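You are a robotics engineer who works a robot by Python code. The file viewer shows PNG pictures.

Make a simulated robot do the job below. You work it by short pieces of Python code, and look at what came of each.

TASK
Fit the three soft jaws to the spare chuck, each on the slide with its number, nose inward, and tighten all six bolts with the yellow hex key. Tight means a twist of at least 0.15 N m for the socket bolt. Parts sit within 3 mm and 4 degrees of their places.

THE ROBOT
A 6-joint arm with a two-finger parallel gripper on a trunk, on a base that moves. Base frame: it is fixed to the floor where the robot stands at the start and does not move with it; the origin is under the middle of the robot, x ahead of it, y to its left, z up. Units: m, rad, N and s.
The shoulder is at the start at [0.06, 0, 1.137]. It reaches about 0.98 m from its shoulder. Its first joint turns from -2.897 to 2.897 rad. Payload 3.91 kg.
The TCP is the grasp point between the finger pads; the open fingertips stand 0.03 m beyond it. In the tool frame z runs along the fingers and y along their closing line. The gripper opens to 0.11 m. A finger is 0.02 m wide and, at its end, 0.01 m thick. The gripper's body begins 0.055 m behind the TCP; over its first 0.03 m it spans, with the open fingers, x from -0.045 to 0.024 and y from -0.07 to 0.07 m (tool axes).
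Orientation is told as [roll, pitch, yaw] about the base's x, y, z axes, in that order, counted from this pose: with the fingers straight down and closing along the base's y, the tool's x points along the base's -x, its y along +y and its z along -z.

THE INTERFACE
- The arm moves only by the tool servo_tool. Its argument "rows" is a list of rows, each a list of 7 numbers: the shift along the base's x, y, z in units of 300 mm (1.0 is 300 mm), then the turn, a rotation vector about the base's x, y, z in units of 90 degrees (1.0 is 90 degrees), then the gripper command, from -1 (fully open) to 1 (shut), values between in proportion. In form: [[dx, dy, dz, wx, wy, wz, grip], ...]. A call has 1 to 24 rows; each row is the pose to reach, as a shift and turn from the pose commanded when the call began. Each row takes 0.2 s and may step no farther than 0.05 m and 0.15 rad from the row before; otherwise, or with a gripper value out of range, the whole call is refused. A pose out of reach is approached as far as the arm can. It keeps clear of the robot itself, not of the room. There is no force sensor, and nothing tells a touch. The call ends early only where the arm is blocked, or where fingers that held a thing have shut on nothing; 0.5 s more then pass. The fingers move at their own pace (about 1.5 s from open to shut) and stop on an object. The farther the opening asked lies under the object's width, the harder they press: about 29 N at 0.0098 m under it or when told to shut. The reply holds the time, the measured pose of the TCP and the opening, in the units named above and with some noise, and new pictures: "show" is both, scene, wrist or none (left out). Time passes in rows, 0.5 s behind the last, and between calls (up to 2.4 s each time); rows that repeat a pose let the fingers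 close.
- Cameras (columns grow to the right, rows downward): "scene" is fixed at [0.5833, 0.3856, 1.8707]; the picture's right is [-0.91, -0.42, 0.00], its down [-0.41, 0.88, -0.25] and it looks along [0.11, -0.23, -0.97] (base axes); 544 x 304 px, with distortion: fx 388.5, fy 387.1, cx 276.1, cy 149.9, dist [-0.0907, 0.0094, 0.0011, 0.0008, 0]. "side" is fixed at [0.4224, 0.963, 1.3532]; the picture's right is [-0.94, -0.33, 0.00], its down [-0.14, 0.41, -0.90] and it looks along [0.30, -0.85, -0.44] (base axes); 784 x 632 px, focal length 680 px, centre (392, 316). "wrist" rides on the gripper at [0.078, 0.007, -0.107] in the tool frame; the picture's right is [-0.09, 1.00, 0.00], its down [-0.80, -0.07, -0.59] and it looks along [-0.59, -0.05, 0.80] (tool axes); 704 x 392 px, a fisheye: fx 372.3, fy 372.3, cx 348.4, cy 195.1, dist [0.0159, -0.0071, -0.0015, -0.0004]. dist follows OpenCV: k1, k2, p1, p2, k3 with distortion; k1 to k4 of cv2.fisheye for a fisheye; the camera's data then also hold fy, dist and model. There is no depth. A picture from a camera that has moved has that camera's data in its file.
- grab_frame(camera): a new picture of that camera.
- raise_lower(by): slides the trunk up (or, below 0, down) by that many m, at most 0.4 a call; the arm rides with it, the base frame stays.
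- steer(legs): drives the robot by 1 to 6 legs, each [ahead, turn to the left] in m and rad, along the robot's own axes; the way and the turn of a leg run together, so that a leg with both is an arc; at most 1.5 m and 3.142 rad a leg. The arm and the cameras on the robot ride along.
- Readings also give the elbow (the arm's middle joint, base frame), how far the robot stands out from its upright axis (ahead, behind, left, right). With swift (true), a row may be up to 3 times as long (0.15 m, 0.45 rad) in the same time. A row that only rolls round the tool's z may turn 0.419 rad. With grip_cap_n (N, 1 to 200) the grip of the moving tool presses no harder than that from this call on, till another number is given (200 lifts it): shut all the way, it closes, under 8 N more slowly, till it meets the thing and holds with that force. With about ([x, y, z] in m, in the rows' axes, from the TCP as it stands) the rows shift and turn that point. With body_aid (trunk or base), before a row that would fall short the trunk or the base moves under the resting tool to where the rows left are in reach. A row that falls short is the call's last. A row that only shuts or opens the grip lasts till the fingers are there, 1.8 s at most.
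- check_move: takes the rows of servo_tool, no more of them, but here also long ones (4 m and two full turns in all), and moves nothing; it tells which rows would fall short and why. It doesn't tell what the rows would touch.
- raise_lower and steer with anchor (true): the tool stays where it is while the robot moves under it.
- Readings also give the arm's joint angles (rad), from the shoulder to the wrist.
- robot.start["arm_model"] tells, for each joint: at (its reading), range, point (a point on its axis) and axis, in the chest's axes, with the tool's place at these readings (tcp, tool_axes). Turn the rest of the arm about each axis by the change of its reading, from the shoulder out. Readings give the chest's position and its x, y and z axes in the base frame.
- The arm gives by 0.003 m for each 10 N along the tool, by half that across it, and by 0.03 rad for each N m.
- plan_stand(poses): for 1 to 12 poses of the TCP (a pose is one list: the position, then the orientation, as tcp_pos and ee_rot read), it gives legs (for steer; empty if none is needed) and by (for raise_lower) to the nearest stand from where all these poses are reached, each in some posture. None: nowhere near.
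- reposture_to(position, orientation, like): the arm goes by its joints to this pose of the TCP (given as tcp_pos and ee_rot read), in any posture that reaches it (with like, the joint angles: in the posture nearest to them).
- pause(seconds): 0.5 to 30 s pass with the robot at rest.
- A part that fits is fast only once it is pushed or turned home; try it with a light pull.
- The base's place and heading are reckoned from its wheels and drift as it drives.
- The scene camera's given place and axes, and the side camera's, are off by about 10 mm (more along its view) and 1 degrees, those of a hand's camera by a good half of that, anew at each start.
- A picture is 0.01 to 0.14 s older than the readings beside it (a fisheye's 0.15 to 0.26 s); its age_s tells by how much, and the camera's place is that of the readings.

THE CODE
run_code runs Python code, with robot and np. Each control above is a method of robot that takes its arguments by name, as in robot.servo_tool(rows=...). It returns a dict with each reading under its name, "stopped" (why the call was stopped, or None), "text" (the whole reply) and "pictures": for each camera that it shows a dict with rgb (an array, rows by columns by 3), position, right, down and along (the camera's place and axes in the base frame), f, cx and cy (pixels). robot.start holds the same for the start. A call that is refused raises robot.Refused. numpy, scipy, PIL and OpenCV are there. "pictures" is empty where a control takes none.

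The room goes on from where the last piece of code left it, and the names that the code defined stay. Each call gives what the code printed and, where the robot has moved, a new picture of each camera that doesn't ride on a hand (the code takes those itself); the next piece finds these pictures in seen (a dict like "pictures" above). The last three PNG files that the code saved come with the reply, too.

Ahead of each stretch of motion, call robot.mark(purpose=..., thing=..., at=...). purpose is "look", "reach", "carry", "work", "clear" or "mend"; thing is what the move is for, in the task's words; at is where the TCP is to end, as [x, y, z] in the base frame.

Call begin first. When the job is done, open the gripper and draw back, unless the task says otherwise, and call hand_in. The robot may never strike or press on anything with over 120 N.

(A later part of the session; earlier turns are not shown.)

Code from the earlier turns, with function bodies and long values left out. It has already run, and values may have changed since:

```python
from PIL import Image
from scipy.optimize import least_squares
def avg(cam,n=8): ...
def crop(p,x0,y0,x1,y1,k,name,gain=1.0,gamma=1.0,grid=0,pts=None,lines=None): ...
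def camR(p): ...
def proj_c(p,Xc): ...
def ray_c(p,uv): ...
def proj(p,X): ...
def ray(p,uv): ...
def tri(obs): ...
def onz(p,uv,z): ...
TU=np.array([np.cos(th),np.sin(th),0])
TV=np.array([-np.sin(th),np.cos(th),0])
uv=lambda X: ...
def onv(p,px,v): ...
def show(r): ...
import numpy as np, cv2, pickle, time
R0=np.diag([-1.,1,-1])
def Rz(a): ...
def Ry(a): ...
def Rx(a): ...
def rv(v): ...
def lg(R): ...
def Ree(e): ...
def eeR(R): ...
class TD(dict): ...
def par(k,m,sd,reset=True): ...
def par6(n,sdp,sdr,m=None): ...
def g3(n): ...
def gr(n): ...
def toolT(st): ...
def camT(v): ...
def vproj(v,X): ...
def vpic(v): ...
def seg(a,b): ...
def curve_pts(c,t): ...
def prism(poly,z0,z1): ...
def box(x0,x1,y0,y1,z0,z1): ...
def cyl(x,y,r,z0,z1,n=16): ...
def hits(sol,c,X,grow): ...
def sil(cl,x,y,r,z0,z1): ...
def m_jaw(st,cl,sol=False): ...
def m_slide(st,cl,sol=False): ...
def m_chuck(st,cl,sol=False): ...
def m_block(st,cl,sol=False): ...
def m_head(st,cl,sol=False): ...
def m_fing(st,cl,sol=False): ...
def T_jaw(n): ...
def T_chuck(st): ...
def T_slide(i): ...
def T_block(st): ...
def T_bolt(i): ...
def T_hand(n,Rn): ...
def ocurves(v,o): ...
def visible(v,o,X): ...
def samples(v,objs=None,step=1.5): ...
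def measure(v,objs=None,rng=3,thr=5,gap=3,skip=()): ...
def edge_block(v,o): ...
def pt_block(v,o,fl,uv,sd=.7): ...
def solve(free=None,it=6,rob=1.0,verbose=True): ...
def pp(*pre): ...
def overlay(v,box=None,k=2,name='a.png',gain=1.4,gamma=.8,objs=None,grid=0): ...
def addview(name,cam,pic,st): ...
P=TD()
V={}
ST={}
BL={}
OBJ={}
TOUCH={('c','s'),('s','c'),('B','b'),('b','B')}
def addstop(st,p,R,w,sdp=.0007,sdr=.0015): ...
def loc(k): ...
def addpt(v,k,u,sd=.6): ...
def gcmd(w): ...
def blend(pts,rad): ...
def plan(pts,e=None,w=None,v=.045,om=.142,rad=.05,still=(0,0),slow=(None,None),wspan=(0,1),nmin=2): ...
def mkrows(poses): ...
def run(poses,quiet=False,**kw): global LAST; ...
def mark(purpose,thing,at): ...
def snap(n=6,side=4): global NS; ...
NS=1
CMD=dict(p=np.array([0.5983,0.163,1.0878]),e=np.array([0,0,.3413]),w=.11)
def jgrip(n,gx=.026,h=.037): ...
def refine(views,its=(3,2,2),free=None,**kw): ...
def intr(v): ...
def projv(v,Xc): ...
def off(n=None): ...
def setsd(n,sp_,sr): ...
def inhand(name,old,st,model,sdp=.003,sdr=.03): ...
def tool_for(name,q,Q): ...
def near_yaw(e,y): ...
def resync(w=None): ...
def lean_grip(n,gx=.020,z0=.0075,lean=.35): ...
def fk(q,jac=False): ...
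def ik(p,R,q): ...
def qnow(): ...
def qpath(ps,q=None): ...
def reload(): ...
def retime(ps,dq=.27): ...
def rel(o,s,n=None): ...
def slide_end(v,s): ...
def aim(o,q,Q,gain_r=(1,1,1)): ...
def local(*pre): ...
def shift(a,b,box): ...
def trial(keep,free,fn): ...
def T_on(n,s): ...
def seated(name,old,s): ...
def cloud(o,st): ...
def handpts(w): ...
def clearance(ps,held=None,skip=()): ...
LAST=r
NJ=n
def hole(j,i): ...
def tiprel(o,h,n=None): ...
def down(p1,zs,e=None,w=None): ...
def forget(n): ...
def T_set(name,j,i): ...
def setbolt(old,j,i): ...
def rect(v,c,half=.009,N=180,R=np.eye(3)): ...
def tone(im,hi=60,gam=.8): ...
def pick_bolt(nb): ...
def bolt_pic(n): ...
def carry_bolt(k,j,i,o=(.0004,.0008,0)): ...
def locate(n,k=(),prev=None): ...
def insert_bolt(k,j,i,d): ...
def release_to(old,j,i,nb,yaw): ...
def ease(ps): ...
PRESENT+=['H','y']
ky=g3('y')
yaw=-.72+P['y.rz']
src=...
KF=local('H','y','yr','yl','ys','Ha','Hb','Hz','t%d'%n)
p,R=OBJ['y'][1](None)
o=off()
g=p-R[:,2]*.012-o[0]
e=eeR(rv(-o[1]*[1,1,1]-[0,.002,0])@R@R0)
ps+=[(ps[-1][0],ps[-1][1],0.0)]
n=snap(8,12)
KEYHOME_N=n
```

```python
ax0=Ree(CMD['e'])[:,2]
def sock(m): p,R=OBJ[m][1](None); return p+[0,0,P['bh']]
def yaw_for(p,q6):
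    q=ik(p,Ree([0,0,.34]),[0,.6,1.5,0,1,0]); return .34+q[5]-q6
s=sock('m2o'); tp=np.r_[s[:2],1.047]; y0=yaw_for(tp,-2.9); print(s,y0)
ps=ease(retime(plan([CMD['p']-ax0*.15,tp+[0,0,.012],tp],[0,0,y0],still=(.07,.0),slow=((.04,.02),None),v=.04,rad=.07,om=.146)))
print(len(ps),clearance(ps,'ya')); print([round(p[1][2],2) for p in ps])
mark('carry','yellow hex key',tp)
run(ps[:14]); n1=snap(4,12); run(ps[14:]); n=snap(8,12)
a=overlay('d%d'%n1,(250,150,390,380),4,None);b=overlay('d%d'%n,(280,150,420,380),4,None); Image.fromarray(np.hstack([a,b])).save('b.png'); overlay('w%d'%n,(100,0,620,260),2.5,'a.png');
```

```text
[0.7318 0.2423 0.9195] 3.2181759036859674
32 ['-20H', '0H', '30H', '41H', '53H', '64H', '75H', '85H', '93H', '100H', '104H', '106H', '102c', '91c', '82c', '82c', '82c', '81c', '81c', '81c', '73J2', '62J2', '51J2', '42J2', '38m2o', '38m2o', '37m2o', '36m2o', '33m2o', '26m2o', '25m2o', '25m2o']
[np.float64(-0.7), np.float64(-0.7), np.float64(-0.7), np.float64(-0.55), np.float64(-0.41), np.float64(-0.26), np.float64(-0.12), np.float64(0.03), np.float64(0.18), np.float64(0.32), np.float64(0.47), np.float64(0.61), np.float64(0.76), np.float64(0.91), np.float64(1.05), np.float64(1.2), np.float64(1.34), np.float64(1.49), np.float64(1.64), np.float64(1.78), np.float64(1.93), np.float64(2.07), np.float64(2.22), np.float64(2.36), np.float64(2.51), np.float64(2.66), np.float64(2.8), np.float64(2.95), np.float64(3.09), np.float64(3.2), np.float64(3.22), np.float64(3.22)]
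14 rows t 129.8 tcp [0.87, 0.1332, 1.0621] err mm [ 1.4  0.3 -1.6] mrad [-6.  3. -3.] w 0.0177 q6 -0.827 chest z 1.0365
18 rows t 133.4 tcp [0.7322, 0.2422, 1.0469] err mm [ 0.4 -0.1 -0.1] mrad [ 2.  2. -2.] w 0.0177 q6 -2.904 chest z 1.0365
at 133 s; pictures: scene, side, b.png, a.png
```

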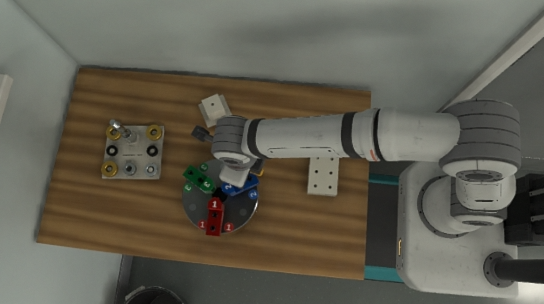

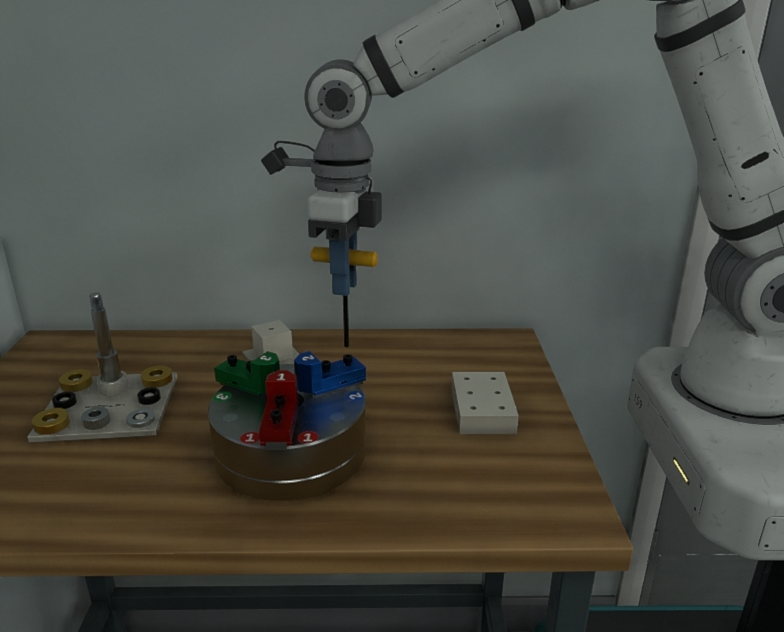

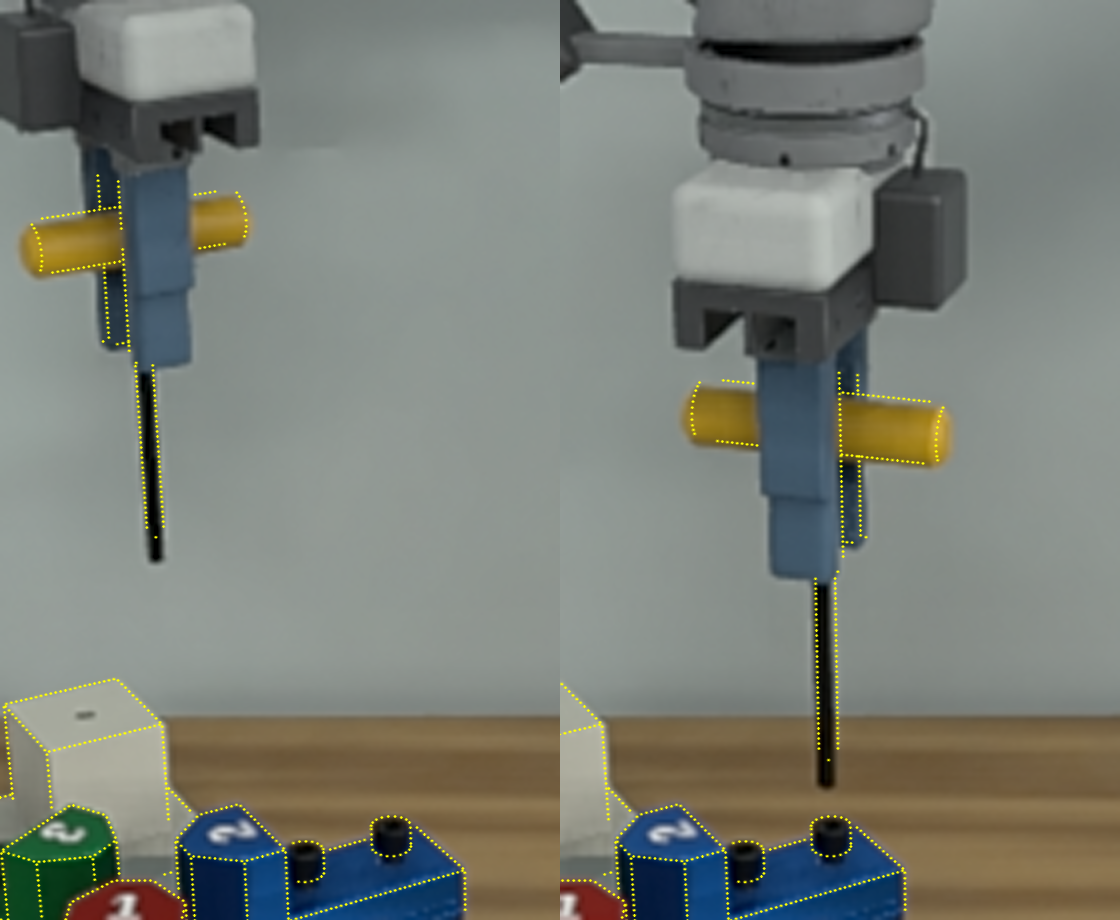

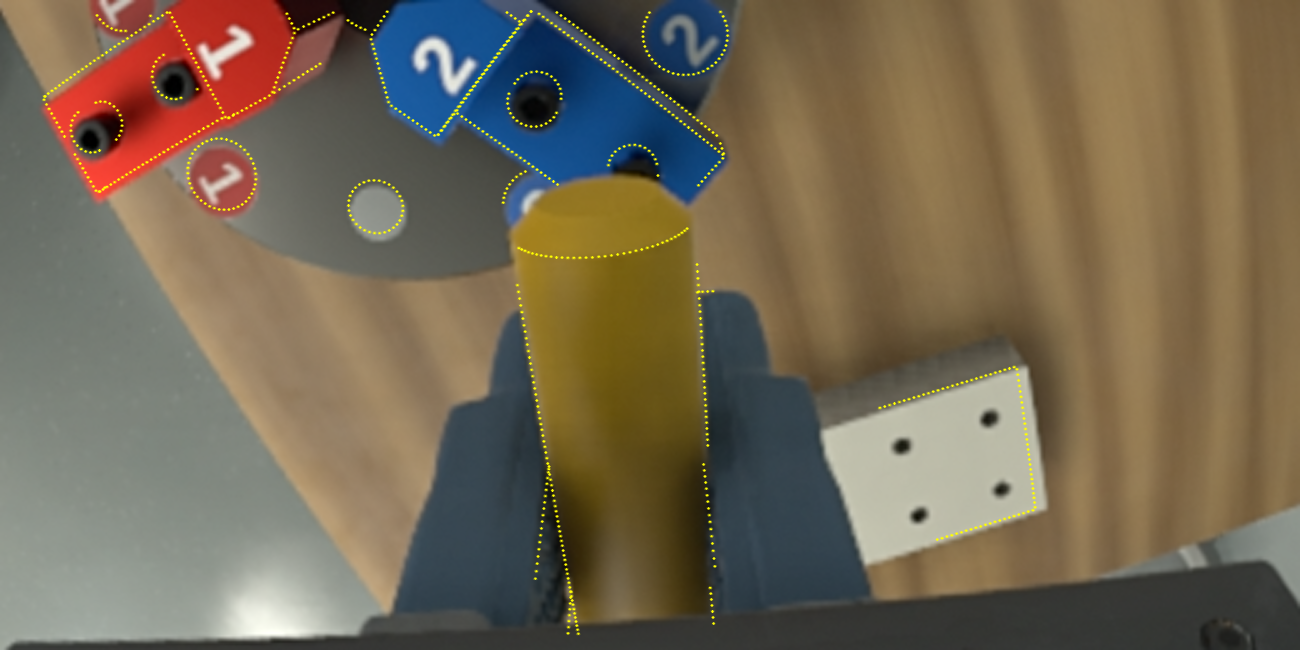

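```python
P['yL']=.124
for nn in [int(k[1][1:]) for k in BL if k[1][0]=='w']:
    pass
print(sorted({int(k[1][1:]) for k in BL}))
def visc(): pass
src=src.replace("t=np.array([-d[1],d[0]])*.5;","t=np.array([-d[1],d[0]])*.7;").replace("cyl(0,0,rs,-L,0)]\n    C={}","cyl(0,0,rs*.9,-L+.0005,0)]\n    C={}"); reload()
KN=[KEYHOME_N,n1,n]
refine(['w%d'%n],(5,3,2),free=local('t%d'%n),gap=2.5,skip=['ya'])
refine([('d%d'%i,['ya','f']) for i in KN]+['w%d'%n],(3,2,2),free=local('ya','yL','ys','yr',*['t%d'%i for i in KN]),gap=2,thr=3); pp('ya'); print(P['yL'],P['ys'],[off(i) for i in KN])
def ktip(n=None,o='ya'):
    st='t%d'%(n or NS); p,R=OBJ[o][1](st); t=p-R[:,2]*P['yL']; a,A=toolT(st); return t,(t-a)@A
print(ktip(), (ktip()[0]-sock('m2o'))*1e3)
overlay('d%d'%n,(320,290,375,380),10,'b.png'); overlay('w%d'%n,(0,0,420,130),3.5,'a.png');
```

```text
[0, 1, 2, 3, 4, 5, 6, 7, 8, 10, 12, 13, 14, 15, 17, 18, 19, 25, 26, 27, 31, 32, 33, 37, 38, 39, 43, 44, 45, 49, 50, 55, 56, 57, 61, 62]
rms 0.455 772 step 3e-06
rms 0.392 2252 step 4e-06
ya.x -0.81(0.05)  ya.y 0.27(0.04)  ya.z -13.78(0.13)  ya.rx 4.31(2.61)  ya.ry 0.94(1.26)  ya.rz 0.52(1.50)
0.12383901517138081 0.003110085265599148 [(array([-0.0004,  0.0026, -0.0009]), array([-0.0033,  0.0035, -0.001 ])), (array([ 0.0001,  0.0006, -0.0032]), array([-0.0038,  0.0023, -0.0047])), (array([ 0.0014,  0.0005, -0.0026]), array([ 0.007 ,  0.0019, -0.0142]))]
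(array([0.7323, 0.2437, 0.9344]), array([-0.0007, -0.0003,  0.1101])) [ 0.4626  1.4541 14.8957]
at 133 s; pictures: b.png, a.png
```

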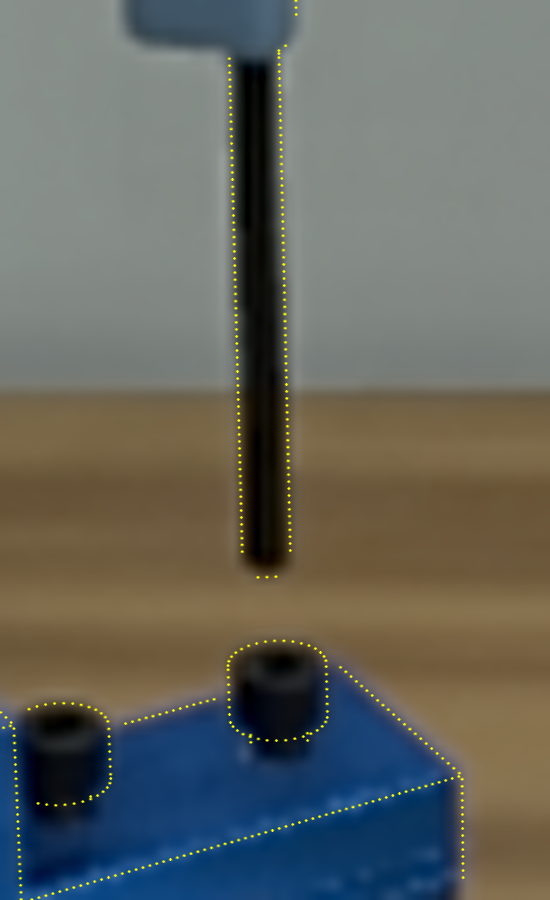

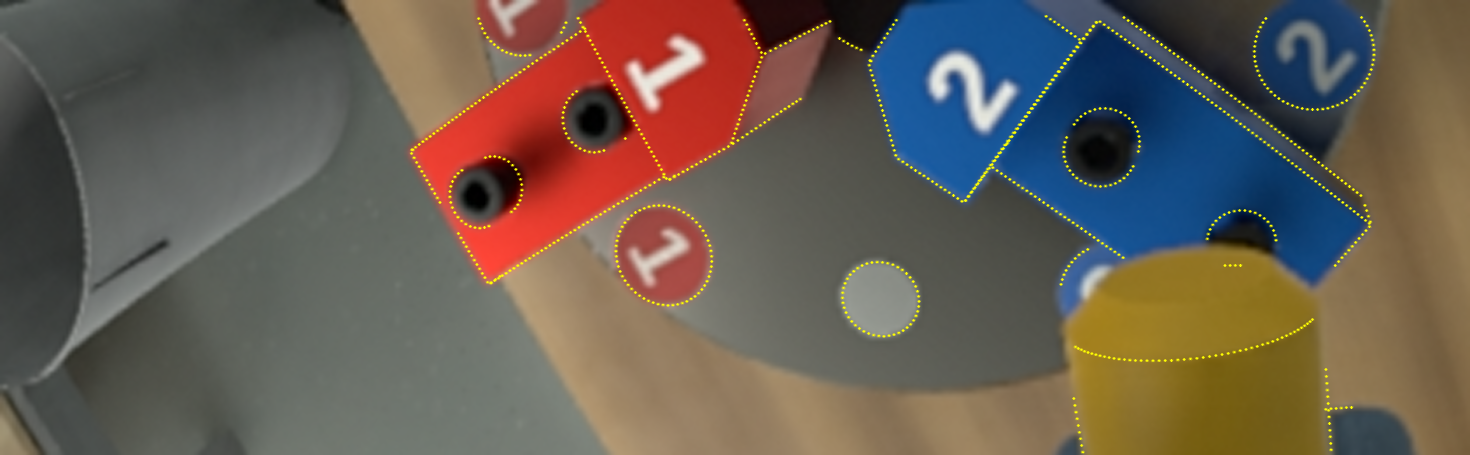

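```python
src=src.replace("C['end']=('l',(*(d+t),-L),(*(d-t),-L))\n","C['end']=('l',(*(d+t),-L),(*(d-t),-L))\n    if np.linalg.norm(cl)<.13:\n        for k in('s0','s1','s2','s3','end'): del C[k]\n"); reload()
for k_ in [k_ for k_ in BL if k_[1] in('d27','d33','d39','d45','d57','d31','d37','d43','d49','d55','d12','d17','d5','d2','d8')]: del BL[k_]
measure('w%d'%KEYHOME_N,rng=2,gap=2,thr=3); measure('w%d'%n,rng=2,gap=2.5,thr=3)
t0=time.time(); solve(it=4); print(time.time()-t0)
pp('he','iwrist','side','iside','','c','J1','J2','J3','ya','m2o','m2i','m1i','m1o','m3i','m3o'); print(off(),ktip(),(ktip()[0]-sock('m2o'))*1e3)
```

```text
rms 0.376 30320 step 0.000162
3.4285216331481934
he.x -8.71(0.09)  he.y -0.62(0.04)  he.z 4.33(0.25)  he.rx 4.24(1.41)  he.ry 9.84(0.98)  he.rz 10.13(0.99)
iwrist.f -3.12(0.52)  iwrist.cx 1.17(0.63)  iwrist.cy -1.36(0.34)
side.x 1.99(1.26)  side.y -2.82(2.37)  side.z -5.29(1.66)  side.rx -10.22(2.00)  side.ry -0.67(1.19)  side.rz -1.90(1.38)
iside.f -2.53(3.13)  iside.cx -1.68(1.08)  iside.cy -1.02(1.46)
jt 33.58(0.04)  jb 30.12(0.05)  jc 44.30(0.09)  jn 57.23(0.07)  jw 17.24(0.02)  jwf 17.35(0.04)  jw2 5.93(0.05)  jh1 20.01(0.06)  jh2 45.83(0.07)  hs 31.57(0.05)  jhr 4.53(0.01)  sw 12.15(0.05)  sa 41.80(0.15)  sb 31.52(0.11)  shr 4.01(0.06)  kw 3.02(1.00)  kh 3.00(1.00)  cbr 20.85(0.06)  cdx 79.23(0.07)  cdy 33.68(0.04)  cdr 12.00(0.02)  cgx 75.42(0.08)  cgr 8.81(0.03)  ba 39.61(0.04)  bb 59.48(0.06)  bs 39.93(0.04)  br 6.42(0.01)  bh 7.82(0.04)  fx 9.73(0.02)  fz 29.49(0.22)  tz 799.94(0.30)  rm 71.49(0.10)  sz 11.52(0.06)  nx 38.00(4.00)  ft 9.00(1.00)  ju 4.87(0.06)  jg 12.02(0.04)  brs 3.80(0.06)  bl 21.05(0.37)  yl 38.61(0.10)  yr 9.31(0.02)  ys 3.11(0.04)  yL 123.82(0.45)  Ha 24.57(0.04)  Hb 39.38(0.07)  Hz 49.96(0.19)
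c.x 787.96(0.21)  c.y 308.42(0.21)  c.z 879.15(0.28)  c.a 1918.43(0.68)
J1.x 0.18(0.12)  J1.y 0.24(0.07)  J1.z -4.29(0.11)  J1.rx 2.22(2.49)  J1.ry -5.30(1.80)  J1.rz -2.83(1.30)
J2.x 0.07(0.11)  J2.y 0.25(0.07)  J2.z -4.52(0.11)  J2.rx 2.31(2.46)  J2.ry -1.60(1.98)  J2.rz 4.83(1.41)
J3.x 0.51(0.12)  J3.y 0.43(0.07)  J3.z -4.47(0.12)  J3.rx 3.22(2.09)  J3.ry 2.27(1.63)  J3.rz -2.16(1.24)
ya.x -0.81(0.10)  ya.y 0.35(0.04)  ya.z -13.75(0.27)  ya.rx 4.67(2.73)  ya.ry -0.86(1.49)  ya.rz 1.08(1.57)
m2o.x 0.19(0.30)  m2o.y 0.17(0.35)  m2o.z 5.51(1.67)
m2i.x 0.37(0.13)  m2i.y 0.07(0.16)  m2i.z 4.75(0.49)
m1i.x 0.23(0.15)  m1i.y 0.20(0.09)  m1i.z 5.13(0.19)
m1o.x 0.07(0.47)  m1o.y 0.19(0.13)  m1o.z 4.45(0.72)
m3i.x -0.25(0.36)  m3i.y 0.29(0.13)  m3i.z 2.34(1.21)
m3o.x 0.00(0.50)  m3o.y 0.00(0.50)  m3o.z 5.00(3.00)
(array([ 0.0014,  0.0001, -0.0027]), array([ 0.0049,  0.0008, -0.014 ])) (array([0.7321, 0.2431, 0.9343]), array([-0.0009, -0.0002,  0.1101])) [ 0.3854  1.2118 14.7724]
at 133 s; pictures: none, as the robot has not moved
```

```python
for m in('m1i','m1o','m2i','m2o','m3i','m3o'): par(m+'.z',.005,.0005); par(m+'.y',.0002,.0003); par(m+'.x',.0001,.0003)
def H_(m): return hole(int(m[1]),m[2])
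def kmeasure(m,prev=None,pic=True,nw=6,nd=10):
    n=snap(nw,nd); st='t%d'%n
    if prev:
        o=off(prev); d=ST[st]['cmd']['p']+o[0]-ST[st]['p']; P[st+'.x'],P[st+'.y']=d[:2]; P[st+'.z']=-.0015
    setsd(st,.0015,.004)
    import io,contextlib
    with contextlib.redirect_stdout(io.StringIO()):
        refine(['w%d'%n],(6,4,2),free=local(st),gap=2.5,skip=['ya','f',m]); tw=(ktip()[0]-H_(m))*1e3
        refine([('d%d'%n,['ya','f']),'w%d'%n],(3,2),free=local(st),gap=2.2,thr=4,skip=[m,('ya','rim')]); tb=(ktip()[0]-H_(m))*1e3
    ts=trial(lambda q:q[1]=='d%d'%n,local(st),lambda:(ktip()[0]-H_(m))*1e3)
    print('n',n,'yaw %.2f'%CMD['e'][2],'tip-hole: wrist',tw.round(2),'both',tb.round(2),'side u %.2f z %.2f'%(ts@TU,ts[2]),'(wrist u %.2f)'%(tw@TU),'cmd-hole',((CMD['p']-H_(m))*1e3).round(2))
    forget(n)
    if pic: kpic(m,n)
    return tb
def kpic(m,n=None):
    n=n or NS; u=vproj('d%d'%n,H_(m)+[0,0,.015])[0]
    a=crop(V['d%d'%n]['pic'],u[0]-22,u[1]-25,int(u[0]-22)+44,int(u[1]-25)+44,10,None,2.2,.7)
    b=overlay('w%d'%n,(130,0,570,220),2,None); Image.fromarray(np.hstack([a,b])).save('a.png')
m='m2o'; p1=CMD['p']+[-.0006,-.0013,-.0135]
mark('work','bolt',p1-[0,0,.006])
run(down(p1,(.007,.002,.0002,0))); t=kmeasure(m,NS)
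```

```text
4 rows t 134.4 tcp [0.7316, 0.2413, 1.0318] err mm [ 0.4  0.3 -1.7] mrad [ 4.  0. -3.] w 0.0177 q6 -2.904 chest z 1.0365
n 65 yaw 3.22 tip-hole: wrist [-0.02  0.12 15.29] both [-0.18  0.18 15.14] side u -0.96 z 14.67 (wrist u 0.02) cmd-hole [ -0.51  -0.79 127.36]
at 134 s; pictures: scene, side, a.png
```

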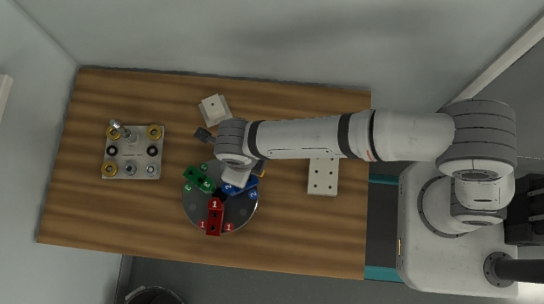

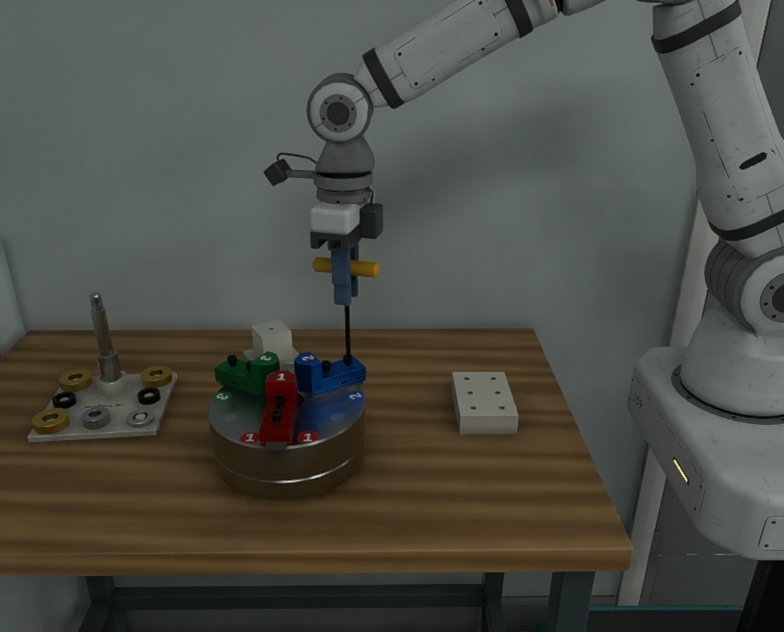

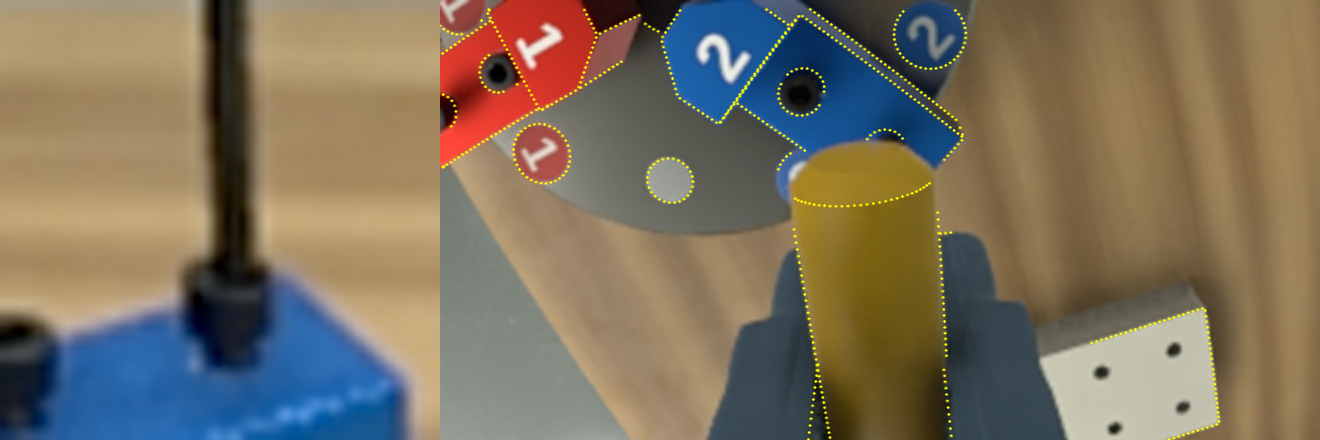

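```python
def turn(p,e,da,step=.41,dz=0):
    n=int(np.ceil(abs(da)/step-1e-9)); return [(np.array(p)+[0,0,dz*i/n],np.array(e)+[0,0,da*i/n],CMD['w']) for i in range(1,n+1)]
p1=CMD['p']+TU*.0004+[0,0,-.005]
run(down(p1,(.0025,0))+turn(p1,CMD['e'],-1.2,.2)); t=kmeasure(m,NS); print(LAST['text'])
```

```text
8 rows t 136.5 tcp [0.7312, 0.2425, 1.0282] err mm [-0.4  1.4 -0.3] mrad [ 4. -1.  2.] w 0.0177 q6 -1.707 chest z 1.0365
n 66 yaw 2.02 tip-hole: wrist [-0.11  0.2   9.16] both [-0.08  0.19  9.18] side u -0.13 z 10.35 (wrist u -0.04) cmd-hole [ -0.13  -0.66 122.36]
t: 136.5
tcp_pos: [0.7312, 0.2425, 1.0282]
ee_rot: [-0.002, -0.003, 2.02]
grip_width: 0.0177
joint angles: [0.028, 0.382, 0.0, 1.74, 0.002, 1.018, -1.707]
elbow: [0.4152, 0.1374, 1.396]
joints allow a turn about the tool's z of: [4.712, -1.222]
trunk travel left (down, up): [-0.462, 0.148]
robot x, y, heading: [0.182, 0.0593, 0.342]
stands out: [0.638, 0.26, 0.263, 0.263]
chest position: [0.181, 0.0616, 1.0365]
chest axes: [[0.9423, 0.3347, -0.0002], [-0.3347, 0.9423, 0.0], [0.0002, 0.0001, 1.0]]
at 136 s; pictures: scene, side, a.png
```

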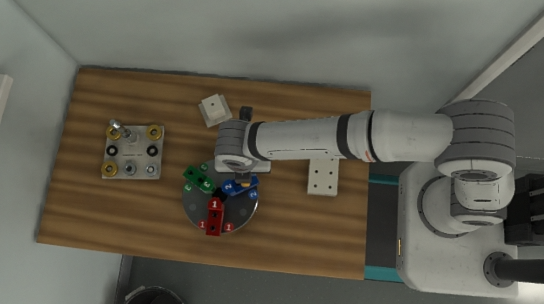

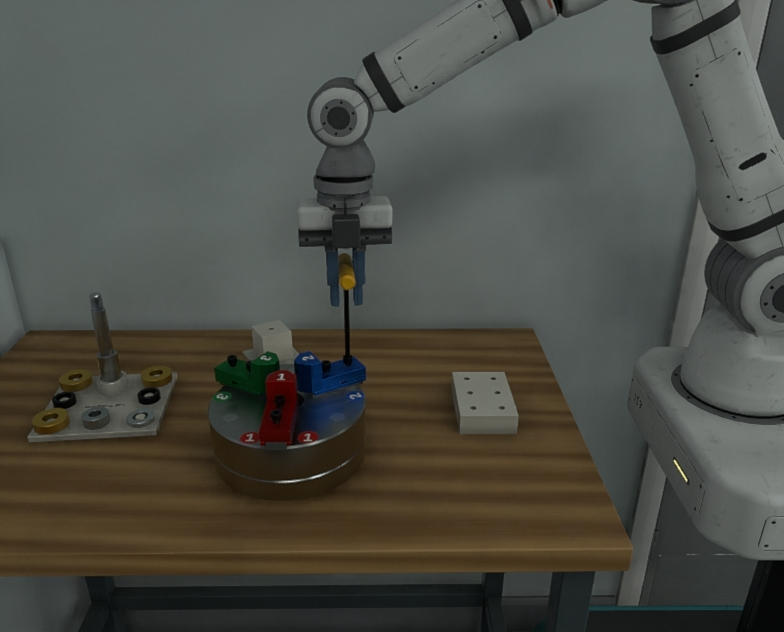

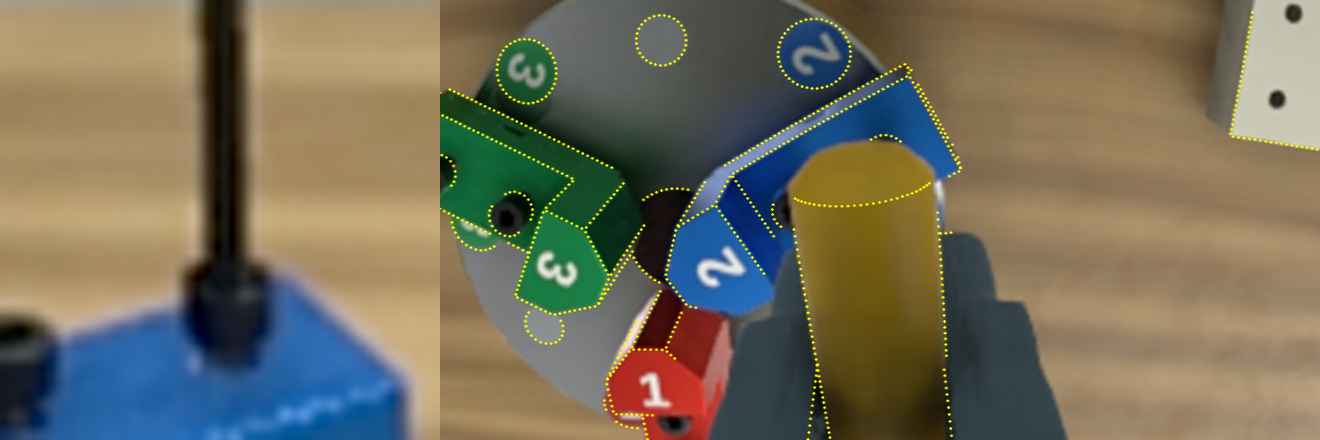

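```python
def wristpt(n):
    c=ST['t%d'%n]['cmd']; return c['p']+Ree(c['e'])@[0,0,-.205]
def wshift(n0,n1):
    """how far the wrist housing lies from where it was told to be, relative to stop n0: (along u, up) in mm"""
    side=TV*.04; a=vproj('d%d'%n0,wristpt(n0)+side)[0]; b=vproj('d%d'%n1,wristpt(n1)+side)[0]
    A=np.round(a).astype(int);B=np.round(b).astype(int); h=26
    f=lambda n,c:cv2.GaussianBlur(V['d%d'%n]['pic']['rgbf'].astype(np.float32).mean(2),(0,0),1.0)[c[1]-h:c[1]+h,c[0]-h:c[0]+h].copy()
    M=np.eye(2,3,dtype=np.float32); cc,M=cv2.findTransformECC(f(n0,A),f(n1,B),M,cv2.MOTION_TRANSLATION,(3,100,1e-7),None,1)
    d=M[:,2]+B-A-(b-a); J=np.array([(vproj('d%d'%n1,wristpt(n1)+side+x*1e-3)[0]-b) for x in(TU,np.array([0,0,1]))]).T
    return np.linalg.solve(J,d).round(2)
print(wshift(64,65),wshift(64,66),wshift(65,66))
def headstrip(m,ns,name='b.png'):
    u=vproj('d%d'%NS,H_(m)+[0,0,.007])[0].round().astype(int)
    Image.fromarray(np.hstack([crop(V['d%d'%n]['pic'],u[0]-10,u[1]-12,u[0]+10,u[1]+12,14,None,3,.65) for n in ns])).save(name)
headstrip(m,[64,65,66])
```

```text
[-0.54 -0.64] [-1.33 -0.35] [-0.77  0.29]
at 136 s; pictures: b.png
```

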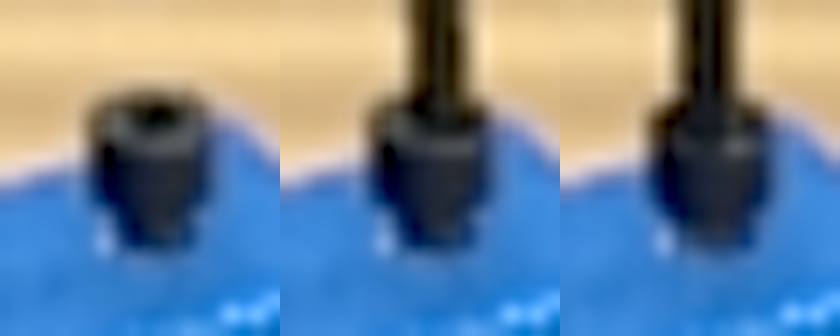

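```python
p1=CMD['p']+[0,0,-.002]
run(down(p1,(0,))+turn(p1,CMD['e'],-4.6,.39)); t=kmeasure(m,NS); print(wshift(65,NS)); headstrip(m,[64,66,NS])
```

```text
13 rows t 139.5 tcp [0.7319, 0.2426, 1.0254] err mm [ 0.3  1.5 -1.1] mrad [1. 1. 2.] w 0.0177 q6 2.896 chest z 1.0366
n 67 yaw -2.58 tip-hole: wrist [-3.72 -0.04 10.26] both [-2.89  1.81  9.22] side u -0.24 z 8.15 (wrist u -3.53) cmd-hole [ -0.13  -0.66 120.36]
[0.33 0.35]
at 140 s; pictures: scene, side, a.png, b.png
```

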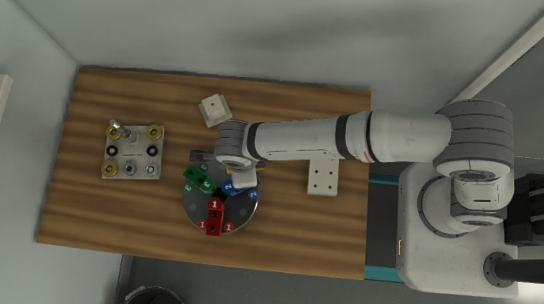

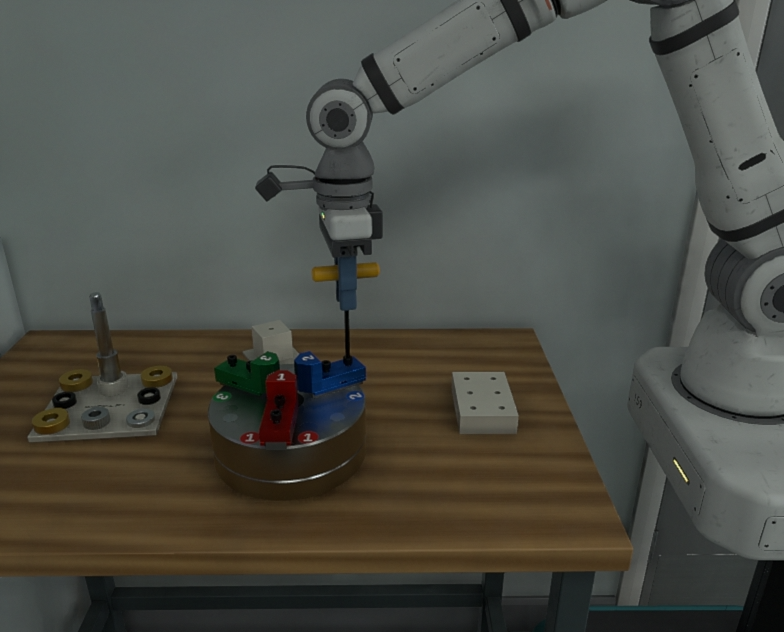

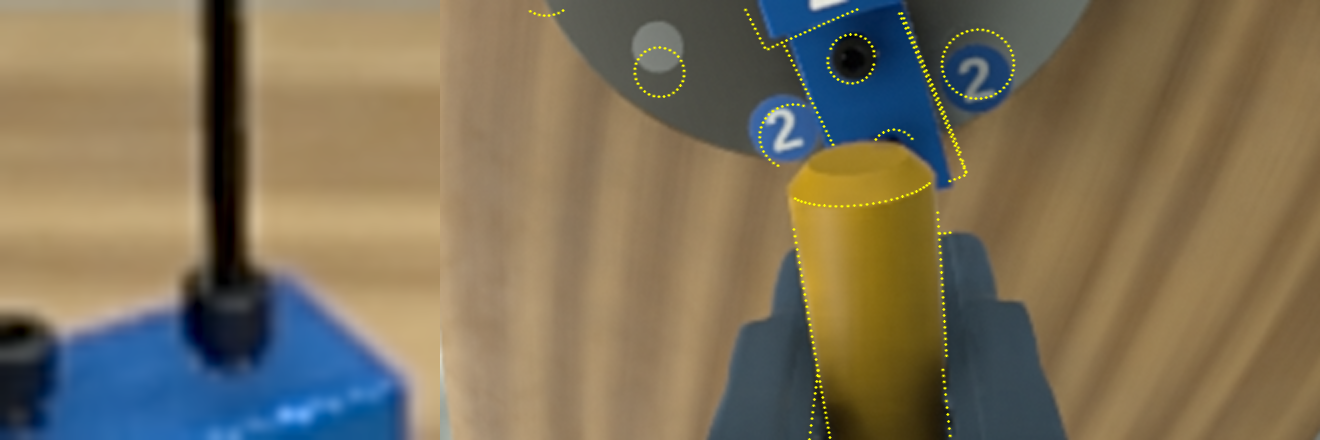

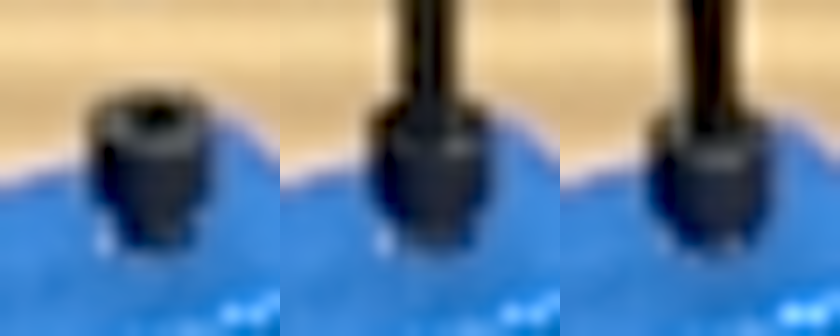

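```python
from scipy.ndimage import gaussian_filter
from scipy.spatial import ConvexHull
def headz(m,n=None,key=True,z0=.003,show=False):
    n=n or NS; v='d%d'%n; h=H_(m); u=vproj(v,h+[0,0,.007])[0].round().astype(int); x0,y0,x1,y1=u[0]-9,u[1]-12,u[0]+10,u[1]+10
    lum=lambda im:((im/255)**1.9)@[.3,.59,.11]
    I=lum(V[v]['pic']['rgbf'][y0:y1,x0:x1]); B=lum(V['d%d'%NJ]['pic']['rgbf'][y0:y1,x0:x1]); S=4
    gx,gy=np.meshgrid(x0-.5+(np.arange((x1-x0)*S)+.5)/S,y0-.5+(np.arange((y1-y0)*S)+.5)/S); G=np.stack([gx,gy],-1); a=np.arange(32)*np.pi/16
    def hull(X,du=0):
        E=ConvexHull(vproj(v,X)+[du,0]).equations; return np.clip(.5-(G@E[:,:2].T+E[:,2]).max(-1)*S/1.5,0,1)
    def cm(r,za,zb,du): return hull(np.vstack([h+np.c_[r*np.cos(a),r*np.sin(a),0*a+z] for z in(za,zb)]),du)
    occ=0
    if m=='m3i':
        q,Q=OBJ['J3'][1](None); b_,c_,n_,w_,w2=[P[k] for k in('jb','jc','jn','jw','jw2')]
        occ=hull(np.array([[x,y,z] for x,y in[(b_,-w_),(c_,-w_),(n_,-w2),(n_,w2),(c_,w_),(b_,w_)] for z in(.005,P['jh2'])])@Q.T+q)
    yy=(np.arange(y1-y0)/(y1-y0)-.5)[:,None]
    def model(x):
        z=x[0]*1e-3; M=np.maximum(cm(.0062,z,z+.0078,x[1]),cm(.0038,0,z+.001,x[1]))
        if key: M=np.maximum(M,cm(x[6]*1e-3,z+.004,.04,x[5]))
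        M=gaussian_filter(M*(1-occ),S*.6,mode='nearest').reshape(y1-y0,S,x1-x0,S).mean((1,3))
        return (1-M)*B*(x[2]+x[4]*yy)+M*x[3]*1e-2
    f=lambda x:(np.sqrt(np.maximum(model(x),1e-5))-np.sqrt(I)).ravel()
    s=least_squares(f,[z0*1e3,0,.9,.4,0,0,3],diff_step=None,jac='3-point',loss='soft_l1',f_scale=.02,x_scale=[1,1,.1,.3,.1,1,1])
    if show: Image.fromarray(cv2.resize((np.clip(np.hstack([I,model(s.x)])*5,0,1)**.5*255).astype(np.uint8),None,fx=14,fy=14,interpolation=cv2.INTER_CUBIC)).save('c.png')
    return round(s.x[0],2),round(s.x[1],2),round(s.x[5],2)
print(headz(m,64,False,.005),headz(m,65,True,.005),headz(m,66),headz(m,67,show=True))
print({q:headz(q,61,False,.005) for q in('m1i','m1o','m2i','m2o','m3i','m3o')})
```

```text
(np.float64(5.13), np.float64(0.03), np.float64(0.0)) (np.float64(5.12), np.float64(0.03), np.float64(0.74)) (np.float64(4.87), np.float64(-0.01), np.float64(-0.0)) (np.float64(3.75), np.float64(0.0), np.float64(0.08))
{'m1i': (np.float64(4.71), np.float64(0.04), np.float64(0.0)), 'm1o': (np.float64(5.13), np.float64(0.29), np.float64(0.0)), 'm2i': (np.float64(5.26), np.float64(0.03), np.float64(0.0)), 'm2o': (np.float64(5.2), np.float64(0.02), np.float64(0.0)), 'm3i': (np.float64(5.22), np.float64(-0.94), np.float64(0.0)), 'm3o': (np.float64(5.0), np.float64(-0.38), np.float64(0.0))}
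at 140 s; pictures: c.png
```

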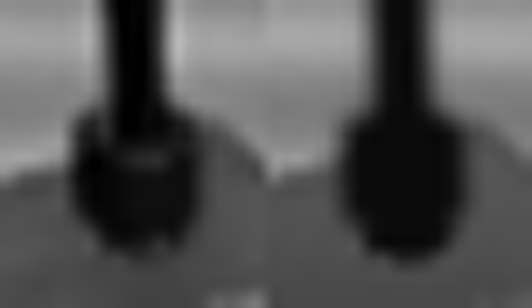

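```python
ECC=np.array([.0008,-.0002,0]); AXO={'m2o':np.array([.0008,.0008,0])}
def kpose(m,yaw,zt): return (H_(m)+[0,0,(zt+112.4)*1e-3]-AXO[m]-Rz(yaw)@ECC,np.array([0,0,yaw]),0.0)
def ktipz(m): return (CMD['p'][2]-H_(m)[2])*1e3-112.4
def kturn(m,y0,y1,z0,z1,step=.41):
    n=int(np.ceil(abs(y1-y0)/step-1e-9)); return [kpose(m,y0+(y1-y0)*i/n,z0+(z1-z0)*i/n) for i in range(1,n+1)]
def sidesnap(nw=2,nd=8): return snap(nw,nd)
def rewind(m,zh,k=5,back=.09):
    y=CMD['e'][2]; top=zh+7.8; y1=y+back+k*np.pi/3
    ps=[kpose(m,y+back,ktipz(m)+1.5),kpose(m,y+back,top+3)]+kturn(m,y+back,y1,top+4,top+3)+[kpose(m,y1,top+.5),kpose(m,y1,top-2),kpose(m,y1,top-4)]
    run(ps); n=sidesnap(); w=wshift(REF[m],n); print('re-entered: wrist off',w); return w
REF={'m2o':65}
try: w=rewind(m,3.75)
except robot.Refused as ex: print(ex)
kpic(m)
```

```text
18 rows t 143.4 tcp [0.7314, 0.242, 1.026] err mm [-0.2  1.5 -0.1] mrad [ 7.  3. -5.] w 0.0177 q6 -2.435 chest z 1.0365
re-entered: wrist off [0.52 1.23]
at 143 s; pictures: scene, side, a.png
```

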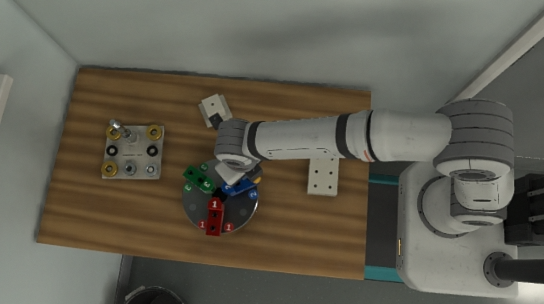

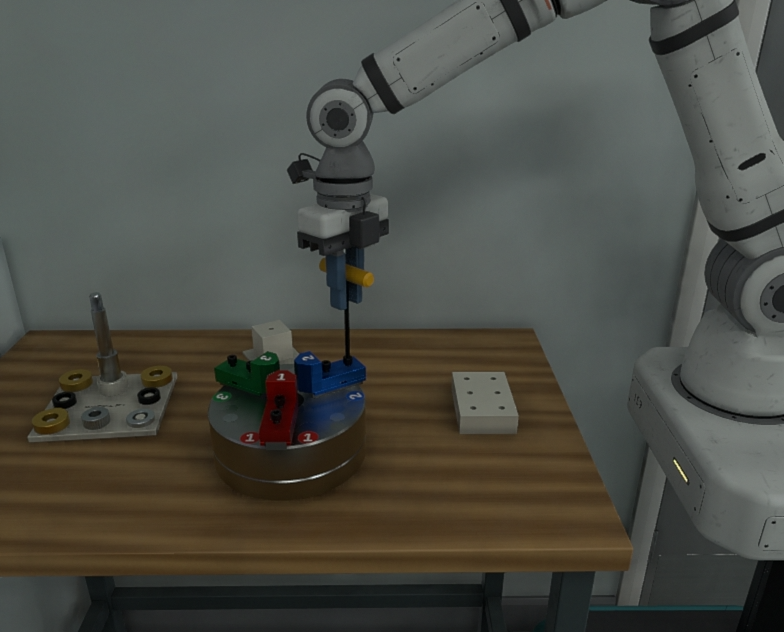

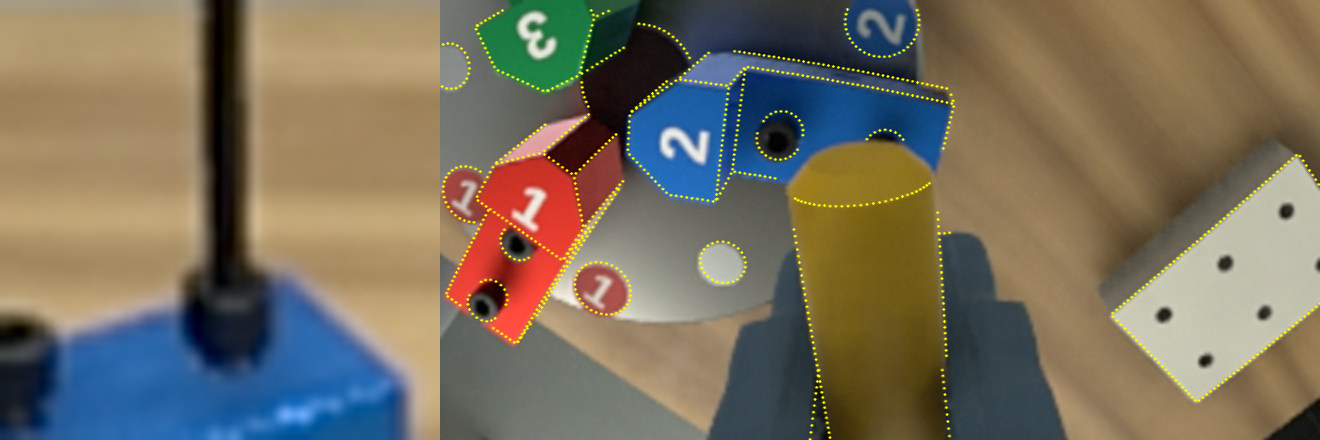

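```python
def keypose(n=None):
    """key in the hand, from the handle in the hand picture: shift of its near end and of its far part against the first grip (px)"""
    n=n or NS; im=V['w%d'%n]['pic']['rgbf']; ye=np.clip(((im[...,0]+im[...,1])/2-im[...,2])/(im.sum(2)/3+1),0,2); ye=gaussian_filter(ye,.7)
    def cross(a,rev=False):
        a=a[::-1] if rev else a; t=.85; i=np.argmax(a<t); x=i-1+(a[i-1]-t)/(a[i-1]-a[i]+1e-9); return len(a)-1-x if rev else x
    topy=40+cross(ye[40:100,338:348].mean(1),True); mids=[]
    for y in(145,205):
        row=ye[y-6:y+6].mean(0); mids.append((280+cross(row[280:348],True)+348+cross(row[348:420]))/2)
    return np.round([topy,*mids],1)
print([keypose(i) for i in(62,64,65,66,67,68)])
HZ={}
def stroke(m,zh,da=None,qend=2.93,pitch=1.4,slow=.0):
    y=CMD['e'][2]; da=(qend-LAST['joint angles'][-1]) if da is None else da; z0=ktipz(m); z1=max(zh-pitch*da/6.283,0)+7.8-4.6
    ps=(kturn(m,y,y-slow,z0,z0,.2) if slow else [])+kturn(m,y-slow,y-da,z0,z1)
    run(ps); n=sidesnap(); z=headz(m,n,z0=max(zh-1,.2)); HZ.setdefault(m,[]).append((da,z[0]))
    print('turned %.2f head z'%da,z,'wrist off',wshift(REF[m],n),'key',keypose()); return z[0]
zh=stroke(m,3.75,slow=.2); headstrip(m,[64,67,NS])
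```

```text
[array([ 71.4, 346.2, 352.2]), array([ 72.2, 346.1, 347.5]), array([ 73.8, 346. , 362.8]), array([ 72.3, 346.6, 352.4]), array([ 72.7, 354. , 351. ]), array([ 72.5, 346.1, 336.6])]
14 rows t 146.7 tcp [0.7324, 0.2436, 1.0234] err mm [ 0.7  2.4 -0.9] mrad [ 1.  5. -6.] w 0.0177 q6 2.941 chest z 1.0365
turned 5.37 head z (np.float64(2.93), np.float64(0.04), np.float64(-0.02)) wrist off [1.57 1.57] key [ 72.7 353.1 351.2]
at 147 s; pictures: scene, side, b.png
```

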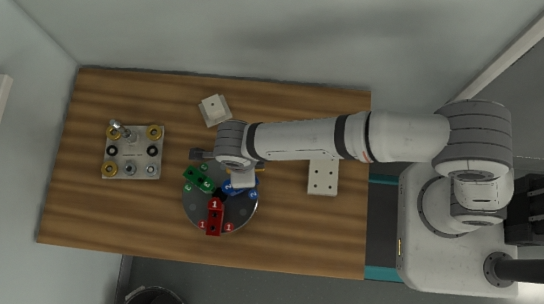

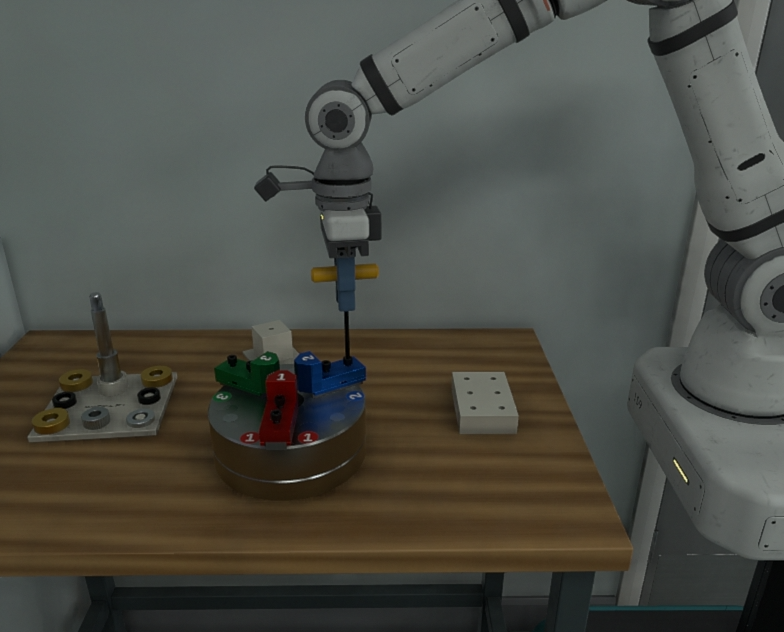

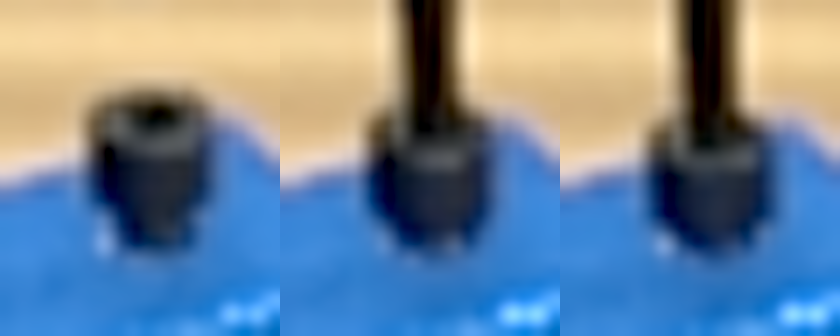

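```python
def stroke(m,zh,da=None,qend=2.93,pitch=1.25,slow=.0,step=.41):
    y=CMD['e'][2]; da=(qend-LAST['joint angles'][-1]) if da is None else da; z0=ktipz(m); z1=max(zh-pitch*da/6.283,0)+7.8-4.3
    ps=(kturn(m,y,y-slow,z0,z0,.2) if slow else [])+kturn(m,y-slow,y-da,z0,z1,step)
    run(ps); n=sidesnap(); z=headz(m,n,z0=max(zh-1,.2)*1e-3); HZ.setdefault(m,[]).append((da,z[0]))
    print('turned %.2f head z'%da,np.array(z),'wrist off',wshift(REF[m],n),'key',keypose()); return z[0]
zh=2.87
for i in range(2):
    w=rewind(m,zh)
    assert w[1]<2.3
    stroke(m,zh); zh-=1.04
    assert LAST['grip_width']<.0182
headstrip(m,[64,69,NS-2,NS]); kpic(m)
```

```text
18 rows t 150.5 tcp [0.7318, 0.2415, 1.0259] err mm [0.3 1.1 0.7] mrad [ 8. -2. -1.] w 0.0177 q6 -2.396 chest z 1.0365
re-entered: wrist off [-1.06  1.01]
13 rows t 153.6 tcp [0.7321, 0.2422, 1.0225] err mm [ 0.4  1.  -1.3] mrad [ 6.  6. -4.] w 0.0177 q6 2.932 chest z 1.0366
turned 5.33 head z [ 1.85 -0.18  0.03] wrist off [0.92 1.51] key [ 73.1 353.  351.1]
18 rows t 157.3 tcp [0.7321, 0.2424, 1.0225] err mm [ 0.6  2.  -1.7] mrad [ 2.  4. -4.] w 0.0177 q6 -2.388 chest z 1.0365
re-entered: wrist off [1.3  0.71]
13 rows t 160.5 tcp [0.733, 0.2434, 1.0225] err mm [ 1.3  2.2 -0.3] mrad [ 3. -4.  1.] w 0.0177 q6 2.93 chest z 1.0365
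turned 5.32 head z [ 0.78 -0.04  0.04] wrist off [-0.27  0.97] key [ 72.9 352.9 351.1]
at 160 s; pictures: scene, side, b.png, a.png
```

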